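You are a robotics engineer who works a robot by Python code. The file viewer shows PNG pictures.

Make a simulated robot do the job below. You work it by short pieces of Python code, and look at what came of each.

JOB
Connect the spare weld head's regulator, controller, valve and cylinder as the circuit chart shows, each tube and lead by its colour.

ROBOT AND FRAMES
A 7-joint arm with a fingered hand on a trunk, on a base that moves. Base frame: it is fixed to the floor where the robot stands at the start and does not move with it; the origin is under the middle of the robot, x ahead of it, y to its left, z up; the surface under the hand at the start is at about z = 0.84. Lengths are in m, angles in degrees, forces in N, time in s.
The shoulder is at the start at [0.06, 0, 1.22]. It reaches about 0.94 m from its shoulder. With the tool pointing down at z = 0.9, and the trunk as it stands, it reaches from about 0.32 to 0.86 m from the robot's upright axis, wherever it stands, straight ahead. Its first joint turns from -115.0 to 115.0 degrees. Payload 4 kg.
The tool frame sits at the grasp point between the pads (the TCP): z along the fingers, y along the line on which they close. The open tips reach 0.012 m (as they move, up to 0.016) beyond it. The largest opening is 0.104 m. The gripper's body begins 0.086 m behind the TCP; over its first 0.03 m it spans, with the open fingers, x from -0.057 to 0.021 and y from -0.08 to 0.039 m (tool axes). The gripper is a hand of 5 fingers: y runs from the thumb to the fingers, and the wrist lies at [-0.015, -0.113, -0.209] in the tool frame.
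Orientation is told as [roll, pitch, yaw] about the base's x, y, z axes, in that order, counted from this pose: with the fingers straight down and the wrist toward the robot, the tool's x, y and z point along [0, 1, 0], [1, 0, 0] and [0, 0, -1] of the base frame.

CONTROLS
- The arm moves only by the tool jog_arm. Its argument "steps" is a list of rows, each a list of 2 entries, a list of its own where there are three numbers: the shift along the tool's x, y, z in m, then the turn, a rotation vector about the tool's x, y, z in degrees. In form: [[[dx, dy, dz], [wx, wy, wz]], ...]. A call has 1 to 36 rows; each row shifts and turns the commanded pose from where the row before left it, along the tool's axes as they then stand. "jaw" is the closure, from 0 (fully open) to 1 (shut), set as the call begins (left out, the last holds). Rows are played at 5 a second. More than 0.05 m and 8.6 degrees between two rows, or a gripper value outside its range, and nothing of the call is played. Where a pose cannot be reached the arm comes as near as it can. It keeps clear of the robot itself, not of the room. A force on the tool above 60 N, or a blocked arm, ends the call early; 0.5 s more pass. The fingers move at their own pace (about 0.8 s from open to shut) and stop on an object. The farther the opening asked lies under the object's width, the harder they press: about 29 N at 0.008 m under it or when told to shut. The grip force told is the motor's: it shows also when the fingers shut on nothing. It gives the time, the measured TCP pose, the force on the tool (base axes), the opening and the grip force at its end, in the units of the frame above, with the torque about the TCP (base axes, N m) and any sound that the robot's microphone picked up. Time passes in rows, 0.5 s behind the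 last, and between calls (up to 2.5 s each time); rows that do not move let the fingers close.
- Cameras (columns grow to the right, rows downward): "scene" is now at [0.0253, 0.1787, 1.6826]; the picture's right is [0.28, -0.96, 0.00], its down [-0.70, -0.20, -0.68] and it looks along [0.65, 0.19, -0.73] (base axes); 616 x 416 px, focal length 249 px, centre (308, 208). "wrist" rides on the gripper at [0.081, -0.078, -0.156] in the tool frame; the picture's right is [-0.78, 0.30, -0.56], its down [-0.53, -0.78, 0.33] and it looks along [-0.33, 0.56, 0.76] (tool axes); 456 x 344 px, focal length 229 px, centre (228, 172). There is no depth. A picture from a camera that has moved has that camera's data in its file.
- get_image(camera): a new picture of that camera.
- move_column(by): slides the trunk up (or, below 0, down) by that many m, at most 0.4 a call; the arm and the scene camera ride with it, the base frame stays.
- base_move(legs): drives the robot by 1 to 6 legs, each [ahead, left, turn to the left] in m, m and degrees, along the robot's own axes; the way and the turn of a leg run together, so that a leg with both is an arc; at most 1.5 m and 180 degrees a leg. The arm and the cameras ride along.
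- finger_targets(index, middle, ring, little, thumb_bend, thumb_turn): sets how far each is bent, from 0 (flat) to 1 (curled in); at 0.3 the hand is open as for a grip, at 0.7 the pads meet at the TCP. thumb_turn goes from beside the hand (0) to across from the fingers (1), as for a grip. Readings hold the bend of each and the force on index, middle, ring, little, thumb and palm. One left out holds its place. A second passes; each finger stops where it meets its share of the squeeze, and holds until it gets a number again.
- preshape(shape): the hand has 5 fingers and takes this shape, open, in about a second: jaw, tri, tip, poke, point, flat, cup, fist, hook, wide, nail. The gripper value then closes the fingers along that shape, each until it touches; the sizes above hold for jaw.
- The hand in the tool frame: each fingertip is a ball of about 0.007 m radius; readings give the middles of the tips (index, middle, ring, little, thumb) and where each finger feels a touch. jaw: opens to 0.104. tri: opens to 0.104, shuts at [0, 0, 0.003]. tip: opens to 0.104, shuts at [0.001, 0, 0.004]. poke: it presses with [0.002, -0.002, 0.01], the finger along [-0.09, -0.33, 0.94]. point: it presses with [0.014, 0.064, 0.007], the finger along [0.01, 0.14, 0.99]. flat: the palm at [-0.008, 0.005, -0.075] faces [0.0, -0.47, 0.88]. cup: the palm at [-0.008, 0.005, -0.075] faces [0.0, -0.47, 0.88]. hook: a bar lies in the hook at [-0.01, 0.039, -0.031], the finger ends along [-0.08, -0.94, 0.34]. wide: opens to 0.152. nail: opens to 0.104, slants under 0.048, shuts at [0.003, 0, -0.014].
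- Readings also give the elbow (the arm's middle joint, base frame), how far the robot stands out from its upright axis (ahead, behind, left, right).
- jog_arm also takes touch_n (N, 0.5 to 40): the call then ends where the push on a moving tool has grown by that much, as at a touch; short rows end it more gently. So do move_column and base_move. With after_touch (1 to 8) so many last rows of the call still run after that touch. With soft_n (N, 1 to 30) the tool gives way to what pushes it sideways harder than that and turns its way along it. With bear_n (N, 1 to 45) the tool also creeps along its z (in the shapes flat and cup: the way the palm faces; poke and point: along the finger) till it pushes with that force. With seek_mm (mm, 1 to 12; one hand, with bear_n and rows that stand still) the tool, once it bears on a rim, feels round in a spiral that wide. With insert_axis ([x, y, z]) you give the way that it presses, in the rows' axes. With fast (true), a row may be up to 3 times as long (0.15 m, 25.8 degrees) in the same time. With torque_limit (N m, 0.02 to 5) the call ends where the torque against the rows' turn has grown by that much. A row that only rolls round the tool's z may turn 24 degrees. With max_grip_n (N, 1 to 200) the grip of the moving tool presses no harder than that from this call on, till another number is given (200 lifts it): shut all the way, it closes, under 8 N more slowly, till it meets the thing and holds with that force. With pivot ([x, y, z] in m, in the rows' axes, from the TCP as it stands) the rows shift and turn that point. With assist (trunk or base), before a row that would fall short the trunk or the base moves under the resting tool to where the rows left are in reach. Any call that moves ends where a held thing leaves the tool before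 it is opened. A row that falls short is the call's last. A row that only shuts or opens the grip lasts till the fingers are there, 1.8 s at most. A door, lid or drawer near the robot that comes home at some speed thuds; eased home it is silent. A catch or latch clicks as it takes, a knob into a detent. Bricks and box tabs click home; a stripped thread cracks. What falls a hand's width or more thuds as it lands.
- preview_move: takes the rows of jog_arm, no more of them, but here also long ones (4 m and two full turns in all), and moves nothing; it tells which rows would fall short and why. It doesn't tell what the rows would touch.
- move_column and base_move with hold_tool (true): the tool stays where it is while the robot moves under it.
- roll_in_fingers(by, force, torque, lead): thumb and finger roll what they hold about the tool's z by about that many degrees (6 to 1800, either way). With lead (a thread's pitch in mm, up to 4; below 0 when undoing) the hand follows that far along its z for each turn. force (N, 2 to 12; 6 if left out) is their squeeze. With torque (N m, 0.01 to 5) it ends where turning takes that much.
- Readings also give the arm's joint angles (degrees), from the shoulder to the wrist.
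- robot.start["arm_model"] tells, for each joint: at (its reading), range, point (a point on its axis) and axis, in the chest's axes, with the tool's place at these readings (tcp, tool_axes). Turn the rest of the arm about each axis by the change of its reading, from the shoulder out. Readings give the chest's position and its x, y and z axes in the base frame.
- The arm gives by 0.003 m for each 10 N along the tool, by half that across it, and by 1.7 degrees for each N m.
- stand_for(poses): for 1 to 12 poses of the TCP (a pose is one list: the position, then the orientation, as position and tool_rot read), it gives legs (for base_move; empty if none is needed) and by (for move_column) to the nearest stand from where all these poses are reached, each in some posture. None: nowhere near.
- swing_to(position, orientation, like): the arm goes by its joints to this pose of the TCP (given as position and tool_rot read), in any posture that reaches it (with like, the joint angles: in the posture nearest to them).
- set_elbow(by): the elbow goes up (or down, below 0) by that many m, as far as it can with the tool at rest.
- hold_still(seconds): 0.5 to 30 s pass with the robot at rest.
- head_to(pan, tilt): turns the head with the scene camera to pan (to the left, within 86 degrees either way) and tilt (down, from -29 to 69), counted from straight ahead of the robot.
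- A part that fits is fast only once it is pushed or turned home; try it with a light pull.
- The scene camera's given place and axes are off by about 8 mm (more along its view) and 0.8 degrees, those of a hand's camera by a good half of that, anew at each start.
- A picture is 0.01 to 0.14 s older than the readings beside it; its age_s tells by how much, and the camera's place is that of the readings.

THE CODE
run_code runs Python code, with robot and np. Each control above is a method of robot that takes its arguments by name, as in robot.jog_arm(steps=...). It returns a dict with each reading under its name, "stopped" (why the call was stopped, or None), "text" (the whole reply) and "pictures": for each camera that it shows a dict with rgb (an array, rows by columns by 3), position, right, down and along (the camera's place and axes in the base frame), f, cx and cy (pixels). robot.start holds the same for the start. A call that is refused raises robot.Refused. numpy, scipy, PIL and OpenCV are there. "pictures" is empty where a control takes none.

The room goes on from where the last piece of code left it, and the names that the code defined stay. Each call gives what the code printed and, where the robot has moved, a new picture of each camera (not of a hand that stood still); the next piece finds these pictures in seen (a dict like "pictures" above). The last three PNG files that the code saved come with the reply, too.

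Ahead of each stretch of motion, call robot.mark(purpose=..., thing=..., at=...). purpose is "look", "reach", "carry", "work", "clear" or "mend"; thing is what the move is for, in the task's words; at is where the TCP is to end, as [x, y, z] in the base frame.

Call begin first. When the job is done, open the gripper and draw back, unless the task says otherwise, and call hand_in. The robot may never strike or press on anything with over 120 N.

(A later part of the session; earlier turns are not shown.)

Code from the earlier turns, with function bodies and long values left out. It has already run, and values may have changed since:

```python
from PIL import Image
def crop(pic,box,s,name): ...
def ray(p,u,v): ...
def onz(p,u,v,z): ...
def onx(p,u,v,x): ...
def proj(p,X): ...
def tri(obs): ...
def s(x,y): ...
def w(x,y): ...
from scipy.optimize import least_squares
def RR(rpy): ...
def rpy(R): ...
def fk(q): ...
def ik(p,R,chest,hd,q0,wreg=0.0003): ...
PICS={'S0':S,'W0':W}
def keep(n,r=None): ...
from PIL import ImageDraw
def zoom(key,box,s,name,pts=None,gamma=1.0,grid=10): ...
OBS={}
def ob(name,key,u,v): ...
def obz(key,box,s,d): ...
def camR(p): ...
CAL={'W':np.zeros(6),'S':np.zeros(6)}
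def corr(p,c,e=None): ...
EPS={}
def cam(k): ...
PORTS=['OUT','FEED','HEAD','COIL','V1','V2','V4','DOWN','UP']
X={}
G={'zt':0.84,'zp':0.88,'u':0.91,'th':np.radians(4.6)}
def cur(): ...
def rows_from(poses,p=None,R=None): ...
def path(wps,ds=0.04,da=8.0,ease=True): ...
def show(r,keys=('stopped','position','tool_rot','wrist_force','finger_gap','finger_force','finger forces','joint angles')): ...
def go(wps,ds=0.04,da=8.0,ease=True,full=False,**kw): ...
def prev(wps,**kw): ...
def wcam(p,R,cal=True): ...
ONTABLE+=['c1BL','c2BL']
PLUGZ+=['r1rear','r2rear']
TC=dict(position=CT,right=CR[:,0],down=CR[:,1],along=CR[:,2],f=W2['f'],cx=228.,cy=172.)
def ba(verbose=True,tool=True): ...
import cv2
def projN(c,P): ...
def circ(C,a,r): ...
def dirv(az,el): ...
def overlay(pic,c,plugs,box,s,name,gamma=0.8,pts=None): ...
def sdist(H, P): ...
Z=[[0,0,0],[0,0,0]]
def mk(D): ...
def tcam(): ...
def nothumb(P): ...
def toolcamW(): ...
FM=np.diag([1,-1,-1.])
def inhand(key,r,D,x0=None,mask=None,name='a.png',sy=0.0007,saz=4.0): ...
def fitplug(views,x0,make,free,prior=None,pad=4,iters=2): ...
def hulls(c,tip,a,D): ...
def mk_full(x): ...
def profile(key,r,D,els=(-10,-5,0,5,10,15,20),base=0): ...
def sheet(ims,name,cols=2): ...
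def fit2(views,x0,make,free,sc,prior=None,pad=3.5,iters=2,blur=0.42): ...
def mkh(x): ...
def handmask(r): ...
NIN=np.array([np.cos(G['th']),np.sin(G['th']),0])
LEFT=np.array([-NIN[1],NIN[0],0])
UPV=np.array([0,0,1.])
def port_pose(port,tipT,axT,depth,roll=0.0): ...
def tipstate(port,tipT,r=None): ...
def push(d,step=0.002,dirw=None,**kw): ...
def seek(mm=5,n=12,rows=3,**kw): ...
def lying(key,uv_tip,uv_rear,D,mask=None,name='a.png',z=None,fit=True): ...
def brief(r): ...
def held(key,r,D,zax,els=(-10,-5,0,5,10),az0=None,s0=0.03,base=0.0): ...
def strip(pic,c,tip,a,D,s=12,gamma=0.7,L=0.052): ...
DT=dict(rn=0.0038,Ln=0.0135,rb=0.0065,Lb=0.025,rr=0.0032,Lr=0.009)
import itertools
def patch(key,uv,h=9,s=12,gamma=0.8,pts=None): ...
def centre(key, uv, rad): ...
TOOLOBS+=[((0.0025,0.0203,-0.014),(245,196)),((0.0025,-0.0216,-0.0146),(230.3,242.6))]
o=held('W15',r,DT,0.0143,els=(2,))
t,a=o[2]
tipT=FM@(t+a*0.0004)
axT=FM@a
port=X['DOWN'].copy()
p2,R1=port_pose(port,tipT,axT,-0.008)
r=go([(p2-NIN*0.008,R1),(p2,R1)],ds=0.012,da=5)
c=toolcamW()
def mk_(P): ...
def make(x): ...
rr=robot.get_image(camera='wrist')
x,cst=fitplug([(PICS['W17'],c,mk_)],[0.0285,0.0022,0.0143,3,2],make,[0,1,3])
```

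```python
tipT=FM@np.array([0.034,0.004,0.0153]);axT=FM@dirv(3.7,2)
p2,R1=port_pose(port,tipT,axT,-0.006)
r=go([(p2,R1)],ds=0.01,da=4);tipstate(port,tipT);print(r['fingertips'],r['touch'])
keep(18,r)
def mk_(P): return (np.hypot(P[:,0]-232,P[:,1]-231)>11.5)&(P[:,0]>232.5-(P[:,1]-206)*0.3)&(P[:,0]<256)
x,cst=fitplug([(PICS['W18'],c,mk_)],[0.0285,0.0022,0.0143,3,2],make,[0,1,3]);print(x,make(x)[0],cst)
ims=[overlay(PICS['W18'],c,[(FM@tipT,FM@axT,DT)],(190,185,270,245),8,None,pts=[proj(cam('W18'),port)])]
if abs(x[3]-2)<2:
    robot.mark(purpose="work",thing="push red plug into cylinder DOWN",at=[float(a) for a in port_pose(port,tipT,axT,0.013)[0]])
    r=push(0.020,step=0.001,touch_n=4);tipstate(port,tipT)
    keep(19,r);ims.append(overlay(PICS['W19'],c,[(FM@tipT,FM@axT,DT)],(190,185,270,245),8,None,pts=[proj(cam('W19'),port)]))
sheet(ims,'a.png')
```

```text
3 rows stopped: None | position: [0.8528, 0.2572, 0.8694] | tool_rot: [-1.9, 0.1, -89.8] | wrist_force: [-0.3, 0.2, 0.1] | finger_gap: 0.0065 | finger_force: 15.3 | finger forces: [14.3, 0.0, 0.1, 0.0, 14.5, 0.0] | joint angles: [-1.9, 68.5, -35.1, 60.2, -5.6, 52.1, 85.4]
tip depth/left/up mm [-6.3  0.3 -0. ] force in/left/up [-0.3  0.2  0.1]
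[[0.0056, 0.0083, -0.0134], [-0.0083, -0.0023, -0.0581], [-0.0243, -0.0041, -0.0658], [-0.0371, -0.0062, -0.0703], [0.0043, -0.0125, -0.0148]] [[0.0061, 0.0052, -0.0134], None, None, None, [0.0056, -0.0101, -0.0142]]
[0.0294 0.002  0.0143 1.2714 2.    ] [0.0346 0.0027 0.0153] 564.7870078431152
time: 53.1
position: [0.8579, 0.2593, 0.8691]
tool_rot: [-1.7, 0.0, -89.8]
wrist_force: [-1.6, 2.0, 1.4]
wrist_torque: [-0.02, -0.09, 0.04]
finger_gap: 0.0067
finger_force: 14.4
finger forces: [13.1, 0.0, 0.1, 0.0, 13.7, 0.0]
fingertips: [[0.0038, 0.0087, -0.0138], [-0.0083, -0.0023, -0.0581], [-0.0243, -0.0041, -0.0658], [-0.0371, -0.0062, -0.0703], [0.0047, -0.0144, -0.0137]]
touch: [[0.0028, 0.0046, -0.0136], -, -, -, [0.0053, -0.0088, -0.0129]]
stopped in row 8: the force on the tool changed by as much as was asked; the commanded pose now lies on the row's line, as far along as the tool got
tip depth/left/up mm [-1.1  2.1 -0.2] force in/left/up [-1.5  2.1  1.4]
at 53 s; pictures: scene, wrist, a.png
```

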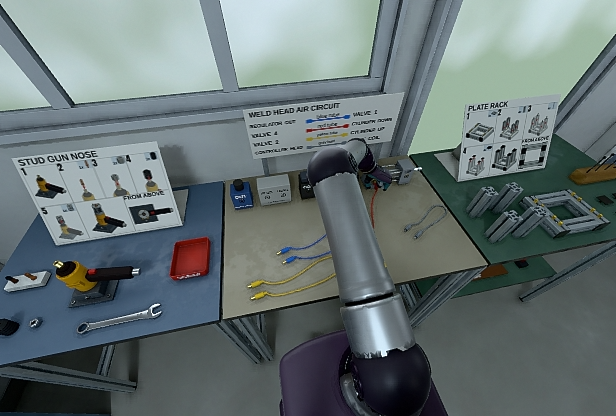

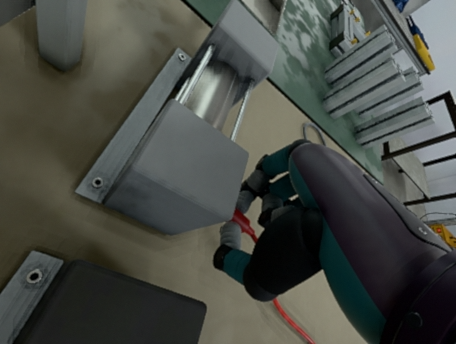

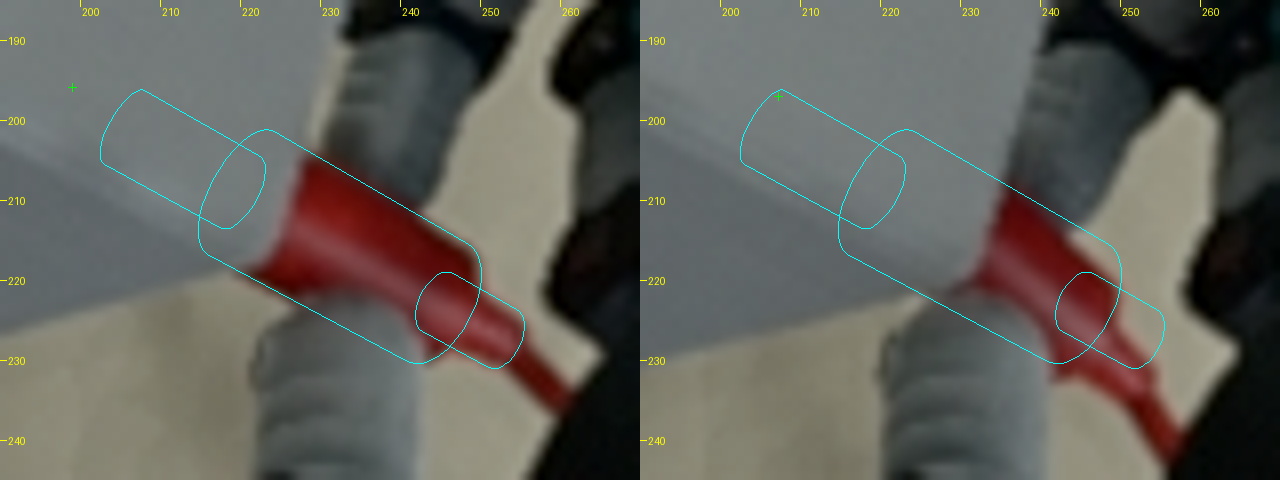

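```python
def mk_(P): return (np.hypot(P[:,0]-230.5,P[:,1]-232)>11.5)&(P[:,0]>238-(P[:,1]-208)*0.3)&(P[:,1]<238)
p,R=cur()
for el in(-5,2,8,15):
    x,cst=fitplug([(PICS['W19'],c,mk_)],[0.0285,0.003,0.0137,-10+el*.45,el],make,[0,1,3]);t=p+R@FM@make(x)[0]-port;print(x,round(cst),'tip d/l/u',(np.array([t@NIN,t@LEFT,t[2]])*1000).round(1))
    if el==2: x2=x
rr=robot.get_image(camera='wrist');PICS['W20']=rr['pictures']['wrist']
sheet([overlay(PICS['W19'],c,[make(x2)],(200,185,270,255),9,None),overlay(PICS['W20'],c,[],(200,185,270,255),9,None)],'a.png')
for k in('W16','W18','W19'):
    out=[]
    for n,rad in(('sL',6),('sV',8)):
        pr=proj(cam(k),X[n]);c_,q=centre(k,pr,rad);out.append((np.array(c_)-pr).round(1))
    print(k,out)
zoom('S19',(350,150,420,215),14,'b.png',gamma=0.7,pts=[proj(cam('S19'),port)]);
```

```text
[  0.0278   0.0022   0.0137 -15.0008  -5.    ] 590 tip d/l/u [-3.9 -6.7 -4.2]
[  0.0278   0.0022   0.0137 -10.5507   2.    ] 580 tip d/l/u [-3.1 -4.6 -0.8]
[ 0.0275  0.0022  0.0137 -6.6936  8.    ] 567 tip d/l/u [-3.1 -2.7  2.1]
[ 0.0269  0.0022  0.0137 -1.7565 15.    ] 558 tip d/l/u [-4.  -0.2  5.2]
W16 [array([-0.9, -1.8]), array([-0.9, -1.6])]
W18 [array([0.2, 0.5]), array([0.2, 1.1])]
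W19 [array([-1.8,  1.6]), array([-2.,  2.])]
at 53 s; pictures: a.png, b.png
```

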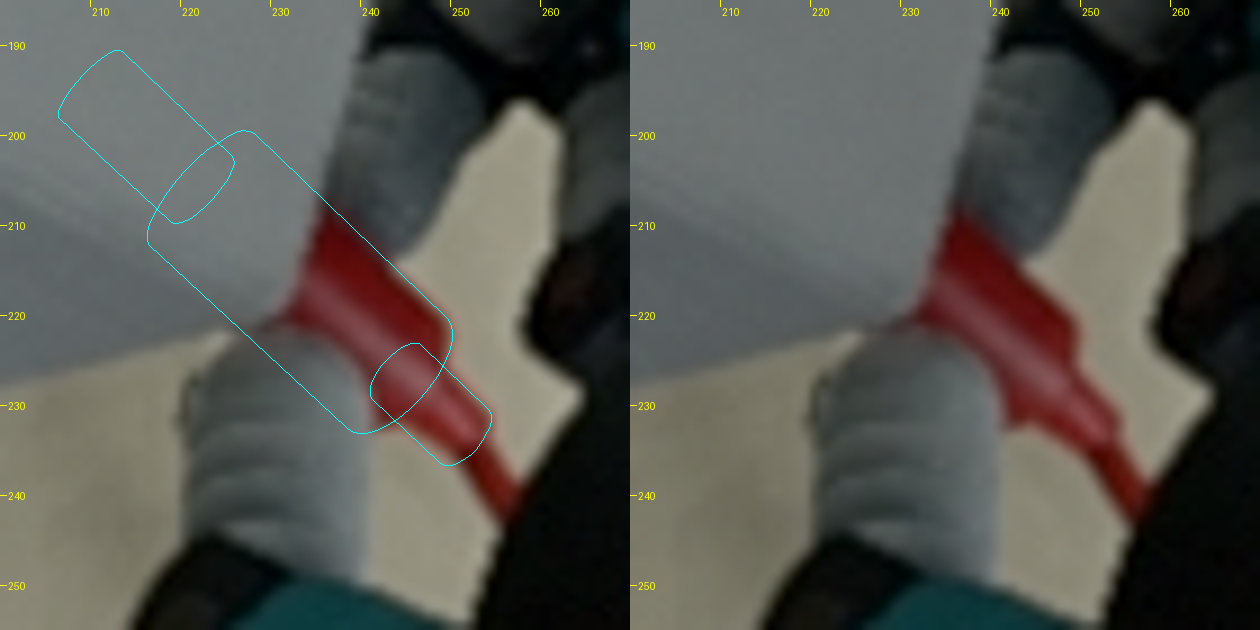

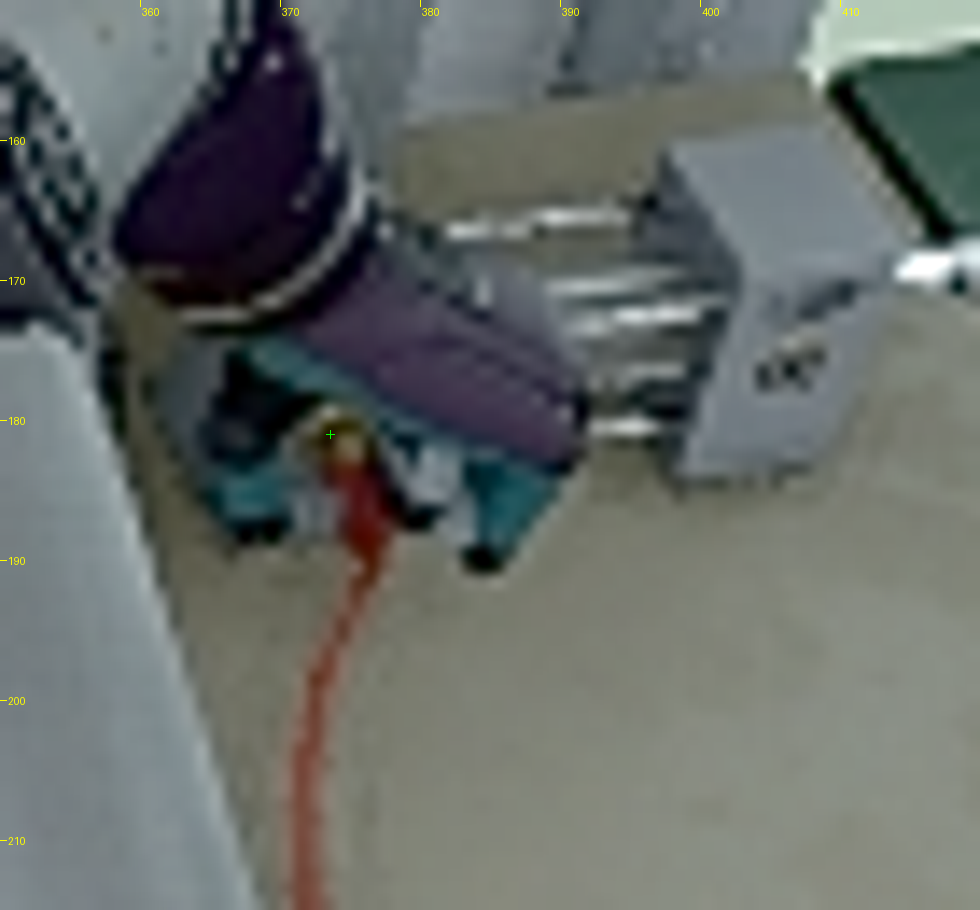

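```python
def centre(key,uv,rad,rng=3):
    g_=cv2.cvtColor(PICS[key]['rgb'],cv2.COLOR_RGB2GRAY).astype(np.float32)
    U,V=np.meshgrid(np.arange(-rad,rad+.1,.5),np.arange(-rad,rad+.1,.5));m=np.hypot(U,V)<=rad
    def sm(c,sg): return cv2.remap(g_,(c[0]-.5+sg*U).astype(np.float32),(c[1]-.5+sg*V).astype(np.float32),cv2.INTER_CUBIC)[m]
    c0=np.array(uv,float)
    for rg,st in((rng,.5),(.5,.125)):
        best=min(((-np.corrcoef(sm(c,1),sm(c,-1))[0,1],tuple(c)) for c in (c0+d for d in itertools.product(np.arange(-rg,rg+.01,st),repeat=2))));c0=np.array(best[1])
    return c0,-best[0]
def locate(key,feats):
    c0=corr(PICS[key],CAL['W']);o=[]
    for n,rad in feats:
        pr=proj(c0,X[n])
        if 8<pr[0]<448 and 8<pr[1]<336:
            c_,q=centre(key,pr,rad)
            if q>0.6:o.append((n,c_,0.25 if n!='sR' else 0.6))
    def f(e):
        c=corr(PICS[key],CAL['W'],e);return np.concatenate([(proj(c,X[n])-uv)/s for n,uv,s in o]+[e[:3]/0.001,e[3:]/np.radians(.15)])
    e=least_squares(f,np.zeros(6),x_scale=1e-3).x;EPS[key]=e
    c=cam(key);M=np.c_[c['right'],c['down'],c['along']];tc=tcam();Mt=np.c_[tc['right'],tc['down'],tc['along']]
    R=M@Mt.T;p=c['position']-R@tc['position']
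    print(key,[n for n,_,_ in o],'shift',(e[:3]*1000).round(1),np.degrees(e[3:]).round(2),'TCP',p,rpy(R).round(1))
    return p,R
FE=(('sL',6),('sV',8),('sR',4))
def dlu(t): t=t-port;return (np.array([t@NIN,t@LEFT,t[2]])*1000).round(1)
for k in('W9','W10','W11'):
    p,R=locate(k,FE);print(dlu(p+R@FM@np.array([0.035,0.002,-0.0043])))
for k in('W16','W18','W19','W20'):
    p,R=locate(k,FE);print(dlu(p+R@tipT))
ims=[]
for k in('S2','S3','S4','S7','S18','S19'):
    ims.append(zoom(k,(362,168,414,196),12,None,gamma=0.7,pts=[proj(cam(k),X[n]) for n in('DOWN','UP')]))
sheet(ims,'a.png')
```

```text
W9 ['sL', 'sV'] shift [-0.2  0.8 -0. ] [0.06 0.02 0.03] TCP [0.8492 0.2577 0.8896] [ -2.   -0.1 -86.8]
[-9.7  1.   0.5]
W10 ['sL', 'sV'] shift [ 0.3 -0.3 -0.5] [-0.01 -0.02 -0.01] TCP [0.8583 0.2575 0.8897] [ -2.   -0.1 -86.9]
[-0.7  0.1  0.5]
W11 ['sL', 'sV'] shift [-0.5  0.2  0.2] [0.01 0.04 0.04] TCP [0.8667 0.2577 0.8921] [ -2.9  -0.3 -86.5]
[ 7.7 -0.1  2.4]
W16 ['sL', 'sV', 'sR'] shift [-0.6  0.  -1. ] [0.23 0.06 0.02] TCP [0.853  0.2572 0.8693] [ -2.4   0.3 -97.6]
[-6.1 -4.4 -0.4]
W18 ['sL', 'sV', 'sR'] shift [ 0.4 -0.4 -0.5] [-0.01 -0.02 -0.03] TCP [0.8533 0.2574 0.8689] [ -1.8  -0.  -89.7]
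[-5.8  0.5 -0.5]
W19 ['sL', 'sV', 'sR'] shift [-0.1 -1.1  0.5] [-0.11  0.   -0.02] TCP [0.8588 0.2589 0.8693] [ -1.7  -0.1 -89.7]
[-0.2  1.7 -0.1]
W20 ['sL', 'sV', 'sR'] shift [-0.1 -1.1  0.5] [-0.11  0.   -0.02] TCP [0.8588 0.2589 0.8693] [ -1.7  -0.1 -89.7]
[-0.2  1.7 -0.1]
at 53 s; pictures: a.png
```

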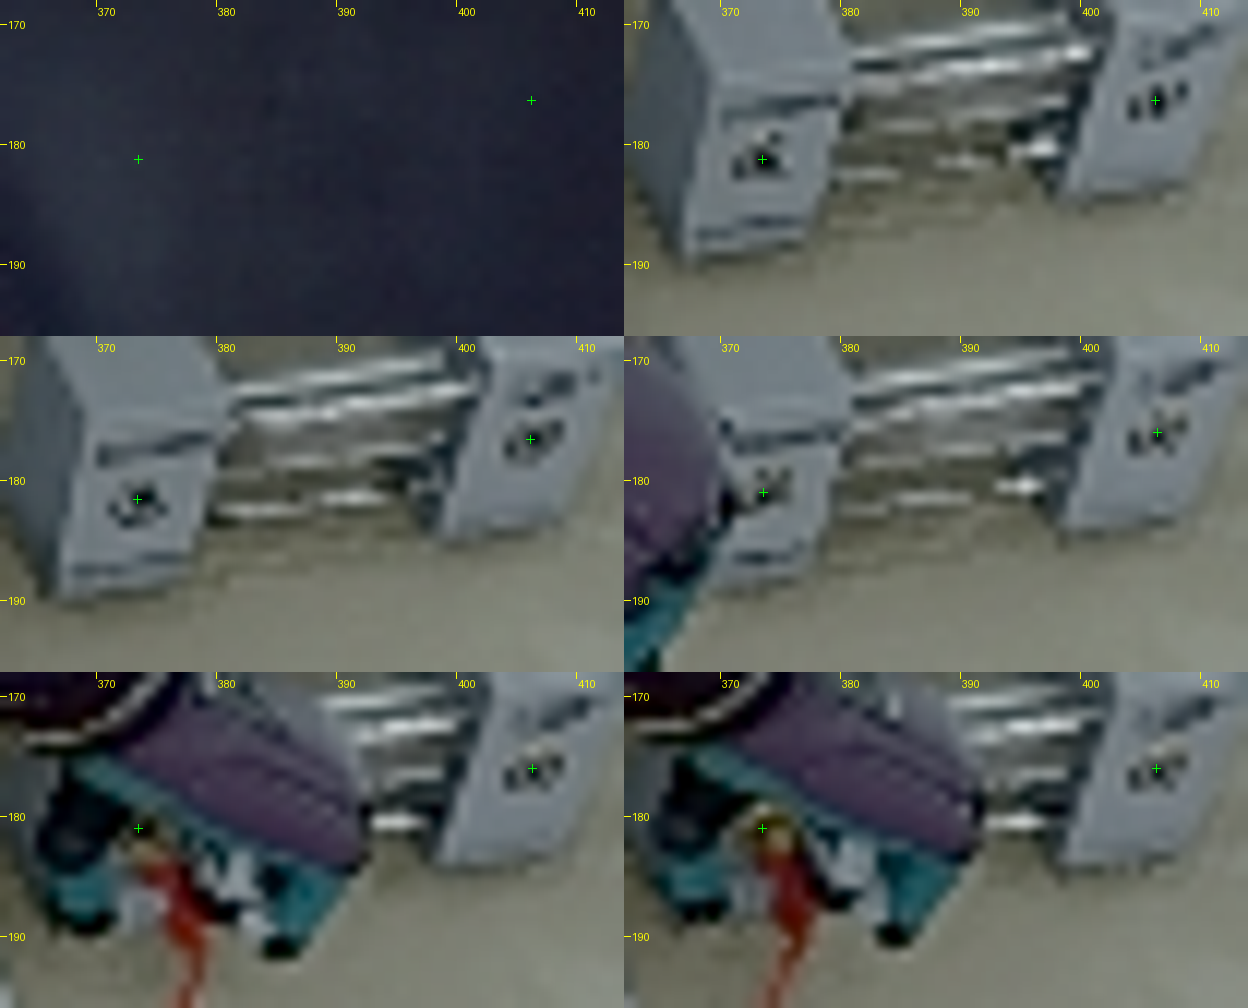

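```python
ims=[]
p,R=locate('W19',FE)
for el in(-5,2,8,15):
    x,cst=fitplug([(PICS['W19'],c,mk_)],[0.0285,0.003,0.0137,-10+el*.45,el],make,[0,1,3]);t,a,_=make(x);print(el,dlu(p+R@FM@t))
    ims.append(overlay(PICS['S19'],cam('S19'),[(p+R@FM@t,R@FM@a,DT)],(366,175,386,197),18,None,gamma=0.7,pts=[proj(cam('S19'),port)]))
p,R=locate('W18',FE)
for el in(-5,2,8,15):
    a=dirv(3.5+(el-2)*0.45,el);t=np.array([0.0052,0.0021,0.0143])+0.029*a;print(el,dlu(p+R@FM@t))
    ims.append(overlay(PICS['S18'],cam('S18'),[(p+R@FM@t,R@FM@a,DT)],(366,175,386,197),18,None,gamma=0.7,pts=[proj(cam('S18'),port)]))
sheet(ims,'a.png',4)
```

```text
W19 ['sL', 'sV', 'sR'] shift [-0.1 -1.1  0.5] [-0.11  0.   -0.02] TCP [0.8588 0.2589 0.8693] [ -1.7  -0.1 -89.7]
-5 [-3.  -7.1 -4. ]
2 [-2.2 -5.  -0.7]
8 [-2.2 -3.1  2.2]
15 [-3.1 -0.6  5.4]
W18 ['sL', 'sV', 'sR'] shift [ 0.4 -0.4 -0.5] [-0.01 -0.02 -0.03] TCP [0.8533 0.2574 0.8689] [ -1.8  -0.  -89.7]
-5 [-5.9 -1.2 -4. ]
2 [-5.7  0.4 -0.5]
8 [-5.9  1.8  2.5]
15 [-6.6  3.3  6. ]
at 53 s; pictures: a.png
```

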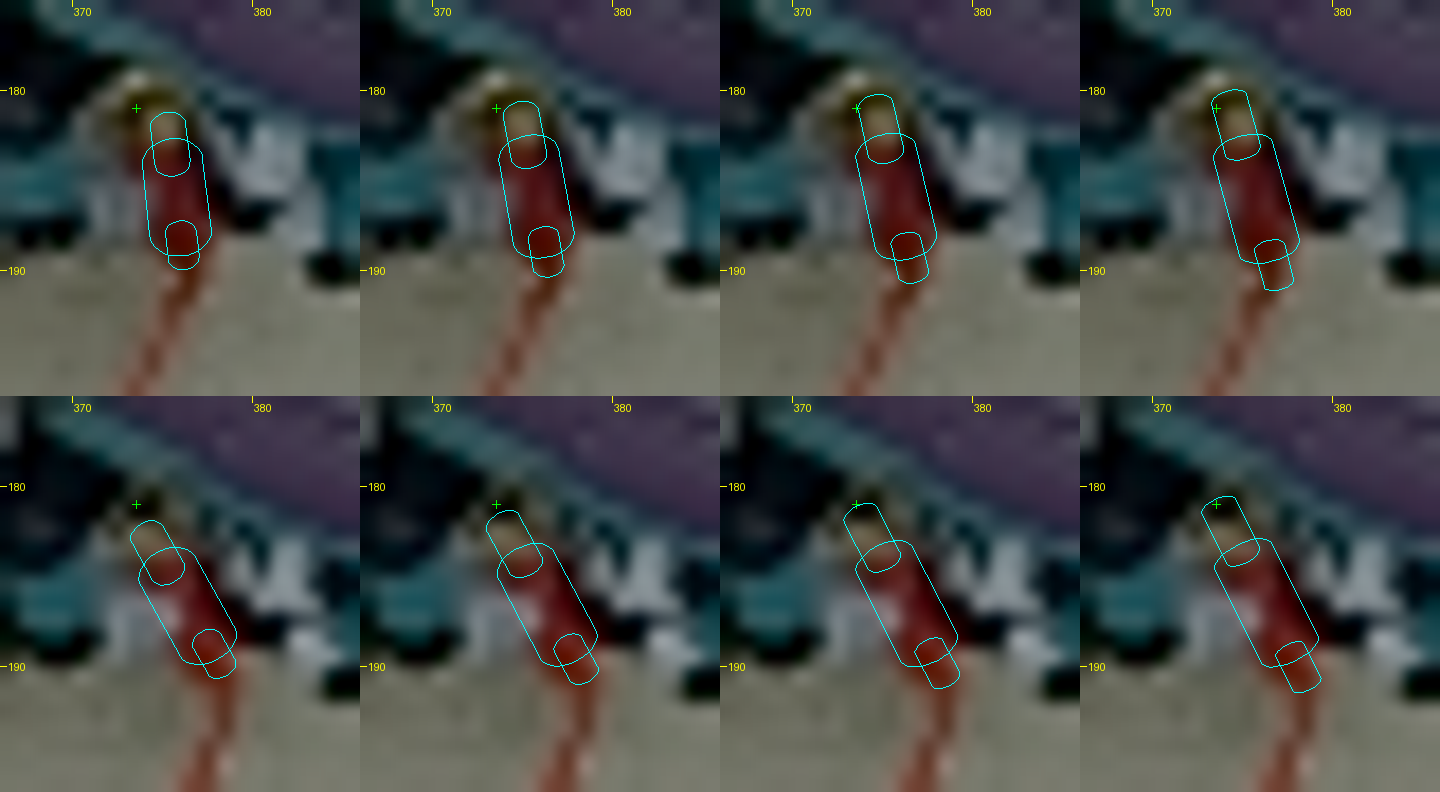

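```python
from scipy.sparse import lil_matrix
UT=[None]
def ba(verbose=True):
    names=[n for n in OBS if len(OBS[n])>1]
    keys=sorted({k for n in names for k in OBS[n]})
    for n in names:
        if n not in X: X[n]=tri([(cam(k),*uv) for k,uv in OBS[n].items()])[0]
    x0=np.r_[CAL['W'],CAL['S'],G['zp'],G['u'],G['th'],np.concatenate([EPS.get(k,np.zeros(6)) for k in keys]),np.concatenate([X[n] for n in names])]
    nk=len(keys)
    def unpack(x): return x[:6],x[6:12],x[12:15],x[15:15+6*nk].reshape(-1,6),x[15+6*nk:].reshape(-1,3)
    def f(x):
        cw,cs,g,E,XX=unpack(x)
        cams={k:corr(PICS[k],cw if k[0]=='W' else cs,E[i]) for i,k in enumerate(keys)}
        r=[cw[:3]/0.004,cw[3:]/np.radians(.45),cs[:3]/0.008,cs[3:]/np.radians(.8)]
        c=corr(TC,cw)
        for t,uv in TOOLOBS: r.append((proj(c,t)-uv)/1.2)
        for i,k in enumerate(keys): r+= [E[i,:3]/(0.0006 if k[0]=='W' else 0.0015),E[i,3:]/np.radians(.15)]
        for n,P in zip(names,XX):
            sg=0.35 if n in PORTS+['sL','sV','br1','br2'] else (0.6 if n in PLUGZ+['sR'] else 1.2)
            for k,uv in OBS[n].items(): r.append((proj(cams[k],P)-uv)/(sg if k[0]=='W' else max(sg,.5)))
            if n in PLUGZ: r.append([(P[2]-0.8467)/0.0006])
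            if n in ONTABLE: r.append([(P[2]-0.841)/0.002])
            if n in PORTS: r.append([(P[2]-g[0])/0.0005,(P[0]*np.cos(g[2])+P[1]*np.sin(g[2])-g[1])/0.0005])
            if n in TOUCH: r.append([(P@TOUCH[n][0]-TOUCH[n][1])/TOUCH[n][2]])
            if n in KNOWN: r.append((P-KNOWN[n][0])/KNOWN[n][1])
        return np.concatenate(r)
    s_=least_squares(f,x0,x_scale=0.001,loss='soft_l1',f_scale=2,max_nfev=15)
    cw,cs,g,E,XX=unpack(s_.x)
    CAL['W']=cw;CAL['S']=cs;G.update(zp=g[0],u=g[1],th=g[2])
    for i,k in enumerate(keys): EPS[k]=E[i]
    sd=unpack(np.sqrt(np.diag(np.linalg.inv(s_.jac.T@s_.jac))))
    for n,P in zip(names,XX): X[n]=P
    print('cost',round(s_.cost,1),'W',cw[:3]*1000,np.degrees(cw[3:]),'sd',sd[0][:3]*1000)
    print(g,np.degrees(G['th']),'sd',sd[2],'tool',[(proj(corr(TC,cw),t)-uv).round(1) for t,uv in TOOLOBS])
    for i,n in enumerate(names):
        if verbose is True or n in verbose: print(n,X[n],(sd[4][i]*1000).round(1),' '.join(k+str(np.round(proj(cam(k),X[n])-uv,1)) for k,uv in OBS[n].items()))
TOUCH={};KNOWN={}
ob('DOWN','S3',373.4,181.3);ob('UP','S3',406.4,176.4);ob('DOWN','S4',373.3,182.0);ob('UP','S4',406.3,176.7)
ba(PORTS)
TOUCH['DOWN']=(NIN.copy(),port@NIN-0.0011,0.0006)
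ba(PORTS)
```

```text
cost 32.4 W [-3.4453 -6.3446 -3.7534] [ 0.1306 -0.1774 -0.596 ] sd [0.666  0.7695 1.0913]
[0.8832 0.9095 0.0685] 3.924574309629356 sd [0.0009 0.0014 0.0029] tool [array([ 1.4, -0.5]), array([ 0.6, -0.6]), array([ 0.4, -0.6]), array([ 0.4, -0.5]), array([ 0.7, -0.1])]
OUT [0.8582 0.7797 0.8833] [1.2 1.1 1. ] W1[-0.2 -0.1] S1[0.4 0.2] S0[-0.1  0.4] W2[0.1 0.1]
FEED [0.8644 0.6845 0.883 ] [1.1 1.  1. ] W1[ 0.1 -0.1] S0[-0.7  0. ] W2[ 0.1 -0.1]
HEAD [0.8686 0.6246 0.8832] [1. 1. 1.] W1[-0.1 -0.2] S1[ 0.5 -0. ] S0[0.5 0.2] W2[-0.  -0.1]
COIL [0.8755 0.5267 0.8833] [0.8 0.8 0.9] W1[-0.   0.2] W0[-0.3  0.2] W3[-0.  -0.2]
V1 [0.8798 0.4663 0.8831] [0.8 0.8 0.9] W1[0.3 0.2] S1[-0.4 -0.1] W0[ 0.1 -0.2] S0[ 0.4 -0.2] W3[-0.1  0.2]
V2 [0.8834 0.4113 0.8835] [0.8 0.9 0.9] S1[-0.6  0. ] W0[0.1 0.3] S0[ 0.1 -0.3] W3[-0.1  0. ]
V4 [0.8874 0.3555 0.8834] [0.9 0.9 0.9] S1[ 0.2 -0. ] W0[-0.   0.2] S0[-0.5 -0. ] W3[0.  0.1]
DOWN [0.8936 0.2616 0.8829] [0.9 0.8 1. ] S1[-0.2  0.1] W0[-0.1 -0.2] W3[ 0.1 -0.6] W8[0.1 0.1] S3[0.1 0. ] S4[ 0.1 -0.2]
UP [0.9032 0.1208 0.8833] [1.2 1.3 1. ] W0[-0.1  0.2] W3[0.1 0.1] W8[-0.1 -0.1] S3[-0. -0.] S4[-0.   0.1]
cost 32.9 W [-3.3864 -6.2654 -3.2691] [ 0.1039 -0.1741 -0.5446] sd [0.6633 0.7675 0.9822]
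[0.8833 0.9085 0.0671] 3.8449949970558626 sd [0.0009 0.001  0.0026] tool [array([ 1.4, -0.7]), array([ 0.6, -0.6]), array([ 0.4, -0.5]), array([ 0.4, -0.6]), array([ 0.6, -0.1])]
OUT [0.8583 0.7793 0.8834] [1.2 1.  1. ] W1[-0.2 -0.1] S1[0.4 0.2] S0[-0.1  0.4] W2[0.1 0.1]
FEED [0.8643 0.6841 0.8831] [1.  0.9 1. ] W1[ 0.1 -0.1] S0[-0.7  0. ] W2[ 0.1 -0.1]
HEAD [0.8684 0.6242 0.8833] [0.9 1.  1. ] W1[-0.1 -0.2] S1[ 0.5 -0. ] S0[0.5 0.2] W2[-0.  -0.1]
COIL [0.8752 0.5264 0.8833] [0.7 0.8 0.9] W1[0.  0.2] W0[-0.3  0.2] W3[-0.1 -0.2]
V1 [0.8794 0.466  0.8832] [0.7 0.8 0.9] W1[0.4 0.3] S1[-0.3 -0.1] W0[ 0.1 -0.2] S0[ 0.4 -0.2] W3[-0.1  0.2]
V2 [0.883  0.4111 0.8836] [0.6 0.9 0.9] S1[-0.6  0. ] W0[0.1 0.3] S0[ 0.1 -0.3] W3[-0.1  0. ]
V4 [0.8869 0.3554 0.8834] [0.6 0.9 0.9] S1[ 0.2 -0. ] W0[-0.1  0.2] S0[-0.6 -0. ] W3[0.  0.1]
DOWN [0.8928 0.2616 0.883 ] [0.5 0.8 1. ] S1[-0.2  0.1] W0[-0.1 -0.2] W3[ 0.1 -0.6] W8[0.1 0.1] S3[0.1 0. ] S4[ 0.1 -0.2]
UP [0.9023 0.1211 0.8833] [0.8 1.2 1. ] W0[-0.1  0.2] W3[0.1 0.1] W8[-0.1 -0.1] S3[-0.1 -0. ] S4[-0.1  0.1]
at 53 s; pictures: none, as the robot has not moved
```

```python
r=brief(robot.hold_still(seconds=1.5))
keep(21)
def rectify(key,P,half=0.014,s=20000,gamma=0.7):
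    n=int(2*half*s);U,V=np.meshgrid((np.arange(n)+.5)/s-half,(np.arange(n)+.5)/s-half)
    Q=P-U.reshape(-1,1)*LEFT-V.reshape(-1,1)*UPV;uv=projN(cam(key),Q)-.5
    im=Image.fromarray(cv2.remap((255*(PICS[key]['rgb']/255.)**gamma).astype(np.uint8),uv[:,0].reshape(n,n).astype(np.float32),uv[:,1].reshape(n,n).astype(np.float32),cv2.INTER_CUBIC));d=ImageDraw.Draw(im)
    for r_ in(0.004,0.008): d.ellipse([n/2-r_*s,n/2-r_*s,n/2+r_*s,n/2+r_*s],outline=(0,255,255))
    return im
sheet([rectify(k,X[n],s=14000) for k,n in(('W8','DOWN'),('W0','DOWN'),('W2','OUT'),('W2','HEAD'),('W3','V1'),('W0','V1'))],'a.png',3)
overlay(PICS['W21'],c,[make(x2)],(200,185,270,255),9,'b.png');
```

```text
time: 54.7
position: [0.8595, 0.2582, 0.8689]
tool_rot: [-1.7, -0.1, -89.8]
wrist_force: [-2.0, 0.8, 0.9]
mean force: [-1.21, 0.95, 0.8]
wrist_torque: [-0.01, 0.0, 0.02]
finger_gap: 0.0067
finger_force: 15.3
finger forces: [14.0, 0.0, 0.0, 0.0, 14.2, 0.0]
fingertips: [[0.0038, 0.0087, -0.0138], [-0.0083, -0.0023, -0.0581], [-0.0243, -0.0041, -0.0658], [-0.0371, -0.0062, -0.0703], [0.0044, -0.0141, -0.0145]]
touch: [[0.003, 0.0047, -0.0131], -, -, -, [0.004, -0.0085, -0.0138]]
at 55 s; pictures: scene, wrist, a.png, b.png
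```

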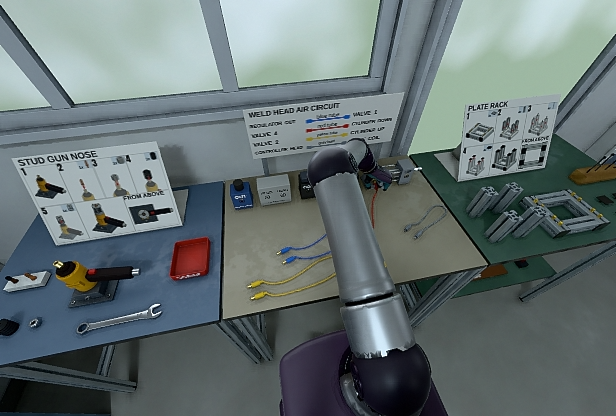

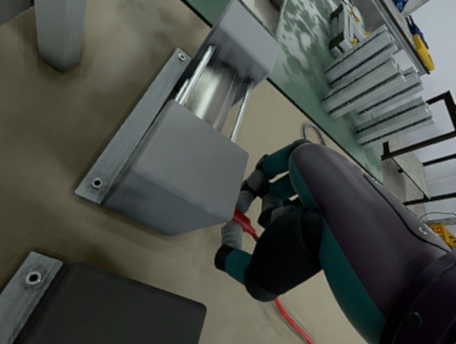

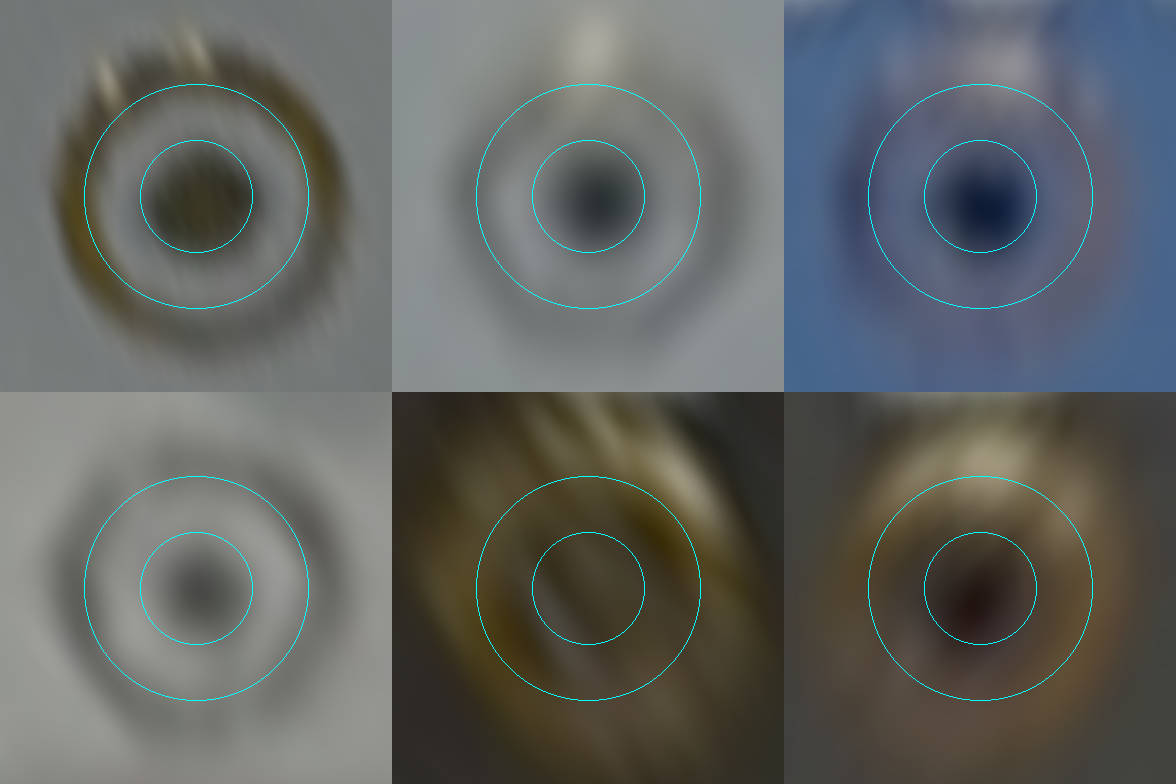

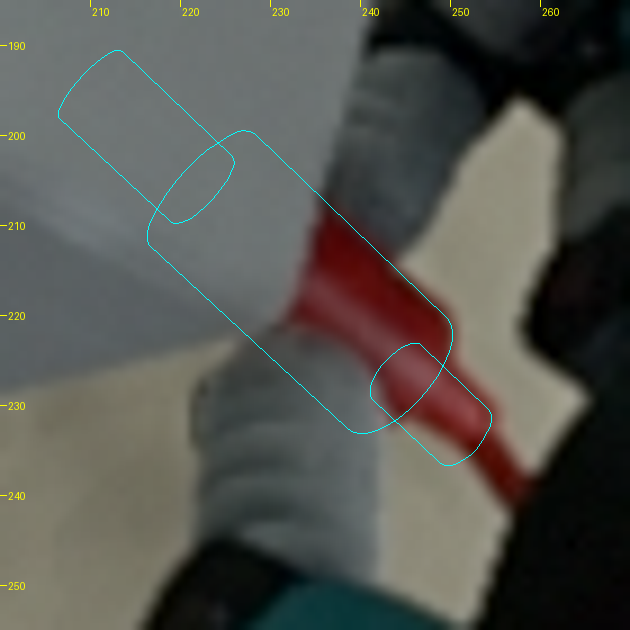

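```python
robot.mark(purpose="mend",thing="red plug's nose onto the DOWN port",at=[0.862,0.258,0.871])
p,R=cur();n=12
rows=[[[0,0,-0.002/n],[0,0,-8/n]]]*n+[Z]*2
try:
    r=brief(robot.jog_arm(steps=rows,bear_n=2,insert_axis=[float(a) for a in R.T@NIN]))
    keep(22,r);p,R=locate('W22',FE);print(dlu(p+R@tipT))
    overlay(PICS['W22'],c,[make(x2)],(200,185,270,255),9,'a.png');
    zoom('S22',(366,175,386,197),24,'b.png',gamma=0.7,pts=[proj(cam('S22'),port)])
except robot.Refused as e: print('refused',e)
```

```text
time: 58.3
position: [0.8603, 0.2537, 0.8712]
tool_rot: [-1.9, 0.3, -82.2]
wrist_force: [-1.5, -8.7, -1.8]
mean force: [-1.58, -3.44, -0.3]
wrist_torque: [0.12, 0.06, -0.25]
finger_gap: 0.0067
finger_force: 14.7
finger forces: [20.8, 0.0, 0.0, 0.0, 12.4, 0.0]
fingertips: [[0.0126, 0.0087, -0.013], [-0.0083, -0.0023, -0.0581], [-0.0243, -0.0041, -0.0658], [-0.0371, -0.0062, -0.0703], [0.0042, -0.0116, -0.0152]]
touch: [[0.0122, 0.0054, -0.012], -, -, -, [0.0045, -0.0077, -0.0139]]
W22 ['sL', 'sV'] shift [0.6 0.2 0.2] [ 0.01 -0.04  0.05] TCP [0.8612 0.2536 0.8714] [ -2.    0.3 -82.4]
[1.4 0.6 1.9]
at 58 s; pictures: scene, wrist, a.png, b.png
```

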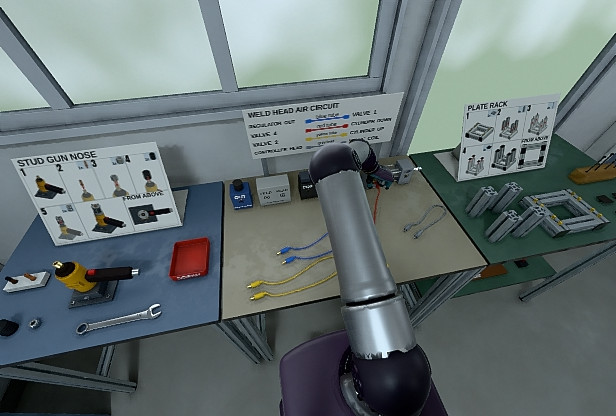

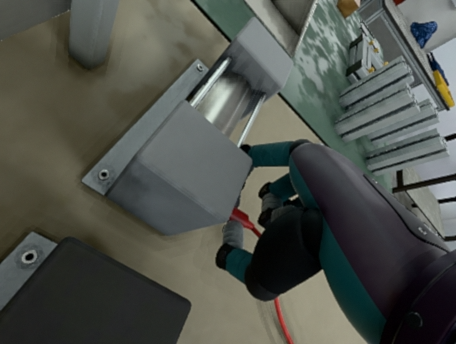

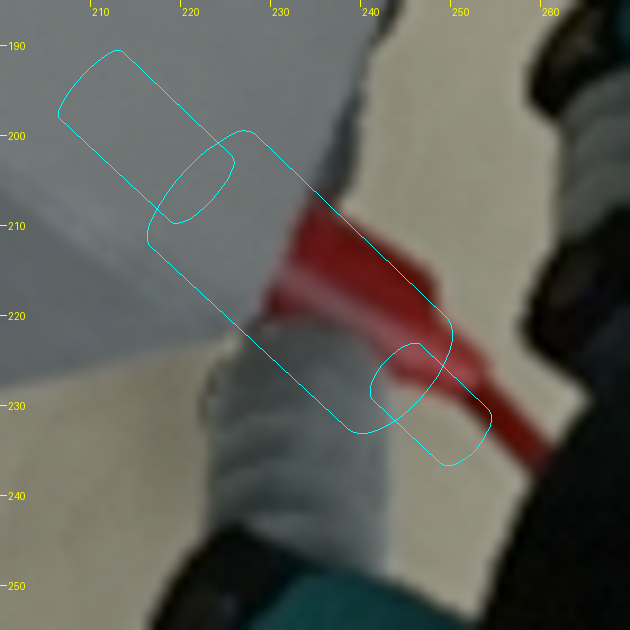

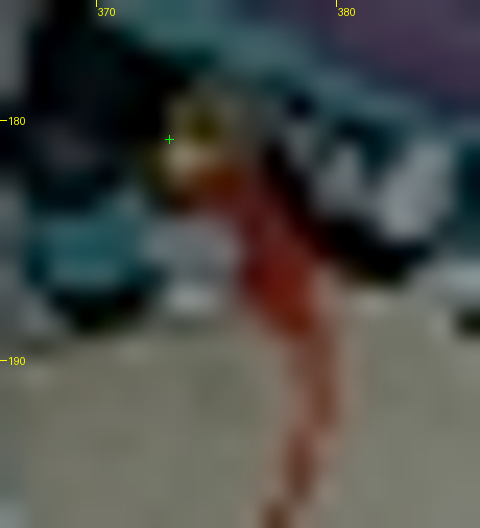

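```python
def mk_(P): return (np.hypot(P[:,0]-232.5,P[:,1]-230)>11.5)&(P[:,0]>235.5-(P[:,1]-207)*0.3)&(P[:,0]<254)
p,R=locate('W22',FE);ims=[]
for el in(-6,-2,2,8):
    x,cst=fitplug([(PICS['W22'],c,mk_)],[0.030,0.001,0.0137,3+el*.45,el],make,[0,1,3]);t,a,_=make(x);aw=R@FM@a;print(x,round(cst),'tip',dlu(p+R@FM@t),'pinch',dlu(p+R@FM@(t-a*0.029)),'axis',np.degrees([aw@LEFT,aw[2]]).round(1))
    ims.append(overlay(PICS['S22'],cam('S22'),[(p+R@FM@t,R@FM@a,DT)],(366,175,386,197),18,None,gamma=0.7,pts=[proj(cam('S22'),port)]))
    if el==2: overlay(PICS['W22'],c,[make(x)],(200,185,270,255),9,'b.png')
sheet(ims,'a.png',4)
```

```text
W22 ['sL', 'sV'] shift [0.6 0.2 0.2] [ 0.01 -0.04  0.05] TCP [0.8612 0.2536 0.8714] [ -2.    0.3 -82.4]
[ 0.0304  0.0018  0.0137 -0.4791 -6.    ] 549 tip [ 2.8 -1.8 -3. ] pinch [-25.9  -3.4   1.1] axis [ 3.2 -8. ]
[ 0.0304  0.0018  0.0137  1.4601 -2.    ] 544 tip [ 3.  -0.8 -0.8] pinch [-25.9  -3.4   1.2] axis [ 5.2 -4. ]
[0.0303 0.0018 0.0137 3.5896 2.    ] 537 tip [2.8 0.4 1.3] pinch [-25.9  -3.3   1.3] axis [ 7.3 -0. ]
[0.0301 0.0018 0.0137 6.4877 8.    ] 530 tip [2.2 1.8 4.4] pinch [-26.2  -3.3   1.4] axis [10.  6.]
at 58 s; pictures: b.png, a.png
```

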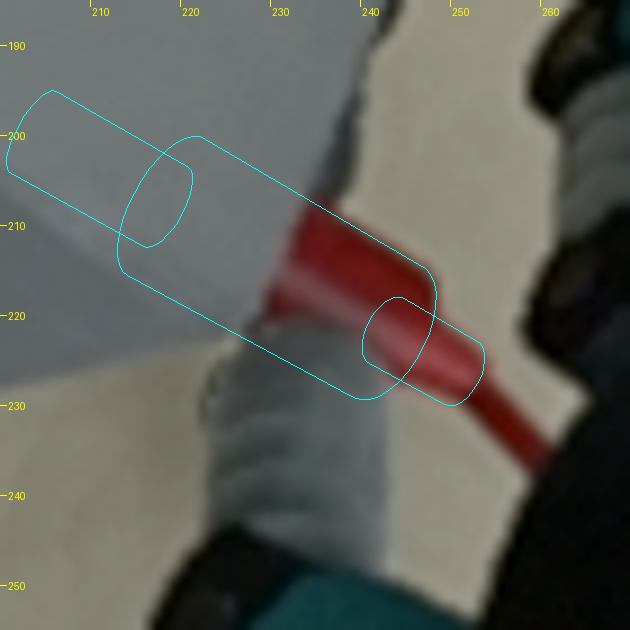

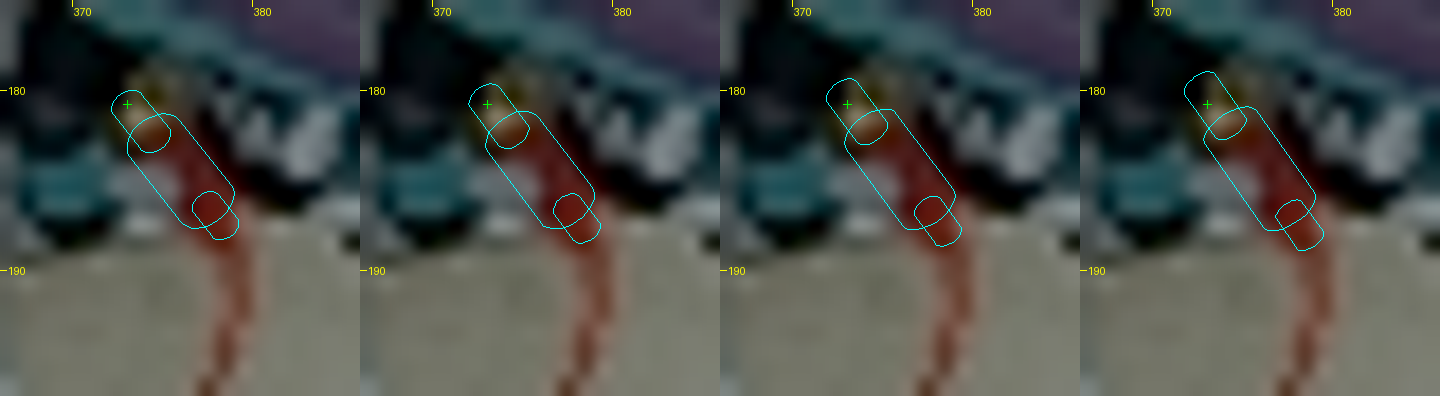

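```python
robot.mark(purpose="work",thing="push red plug home in cylinder DOWN",at=[0.872,0.257,0.870])
r=push(0.013,step=0.001,dirw=NIN-0.06*UPV,touch_n=10)
keep(23,r);p,R=locate('W23',FE);print(dlu(p+R@tipT))
overlay(PICS['W23'],c,[make(x)],(200,165,290,255),8,'a.png');
zoom('S23',(360,170,392,197),24,'b.png',gamma=0.7,pts=[proj(cam('S23'),port)]);
```

```text
time: 61.4
position: [0.8694, 0.258, 0.8723]
tool_rot: [-1.9, 0.3, -81.8]
wrist_force: [-4.8, -2.0, 1.9]
wrist_torque: [0.03, -0.11, -0.02]
finger_gap: 0.0068
finger_force: 14.7
finger forces: [14.4, 0.0, 0.1, 0.0, 12.8, 0.0]
fingertips: [[0.0049, 0.0105, -0.0133], [-0.0083, -0.0023, -0.0581], [-0.0243, -0.0041, -0.0658], [-0.0371, -0.0062, -0.0703], [0.0025, -0.0127, -0.0154]]
touch: [[0.0045, 0.0061, -0.0122], -, -, -, [0.0031, -0.0084, -0.0142]]
stopped in row 13: the force on the tool changed by as much as was asked; the commanded pose now lies on the row's line, as far along as the tool got
W23 ['sL', 'sV'] shift [ 0.1 -0.2 -0.1] [-0.01 -0.01 -0.02] TCP [0.8691 0.2583 0.8715] [ -1.8   0.2 -81.9]
[9.5 5.1 2.1]
at 61 s; pictures: scene, wrist, a.png, b.png
```

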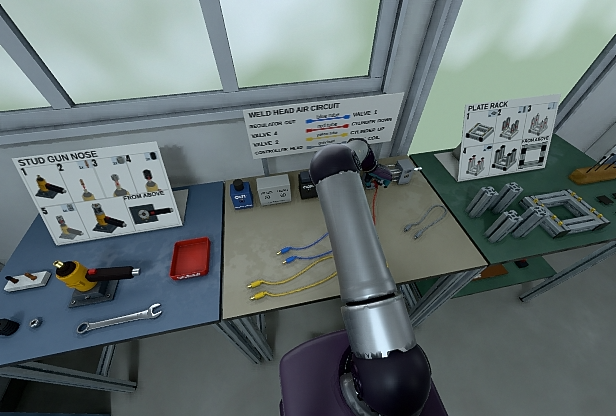

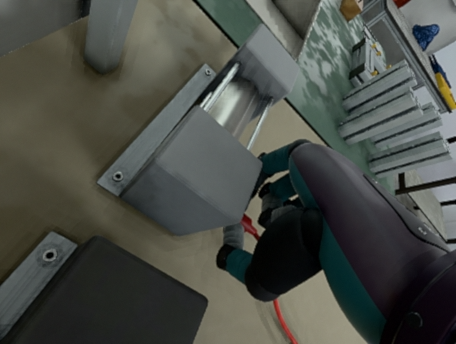

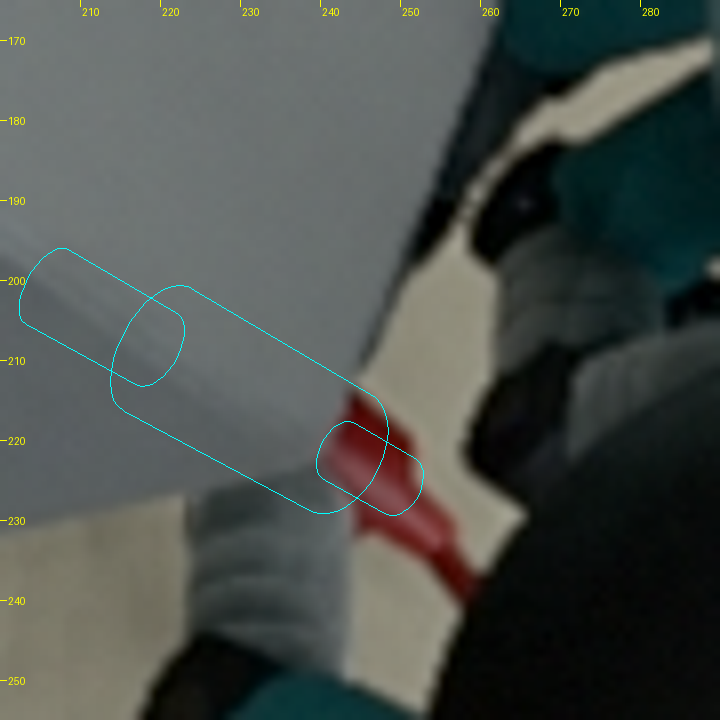

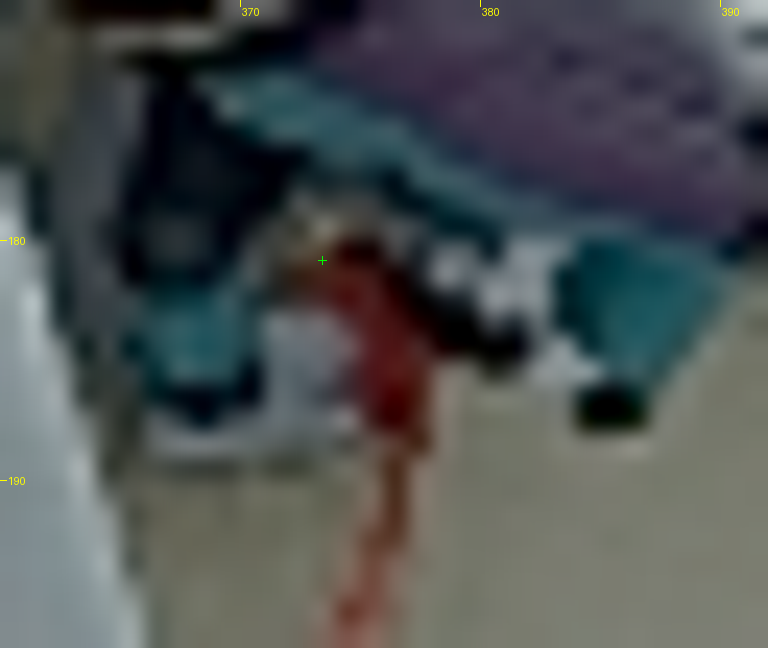

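```python
r=push(0.008,step=0.001,touch_n=14,rest=2)
keep(24,r);p,R=locate('W24',FE);print(dlu(p+R@tipT))
overlay(PICS['W24'],c,[make(x)],(200,165,290,255),8,'a.png');
zoom('S24',(360,170,392,197),24,'b.png',gamma=0.7,pts=[proj(cam('S24'),port)]);
```

```text
time: 63.6
position: [0.8735, 0.2594, 0.8719]
tool_rot: [-1.9, 0.3, -82.0]
wrist_force: [-9.8, -2.6, 2.3]
mean force: [-10.09, -2.45, 2.09]
wrist_torque: [0.03, -0.13, -0.02]
finger_gap: 0.007
finger_force: 14.9
finger forces: [14.9, 0.1, 0.0, 0.0, 13.3, 0.0]
fingertips: [[0.0041, 0.0102, -0.0144], [-0.0083, -0.0023, -0.0581], [-0.0243, -0.0041, -0.0658], [-0.0371, -0.0062, -0.0703], [0.0025, -0.0127, -0.0154]]
touch: [[0.0037, 0.006, -0.0135], -, -, -, [0.0019, -0.0082, -0.0143]]
heard: snap
W24 ['sL', 'sV'] shift [-0.7  0.7 -0.3] [ 0.05  0.05 -0.05] TCP [0.8746 0.2582 0.8719] [ -2.    0.3 -81.9]
[14.9  4.6  2.5]
at 64 s; pictures: scene, wrist, a.png, b.png
```

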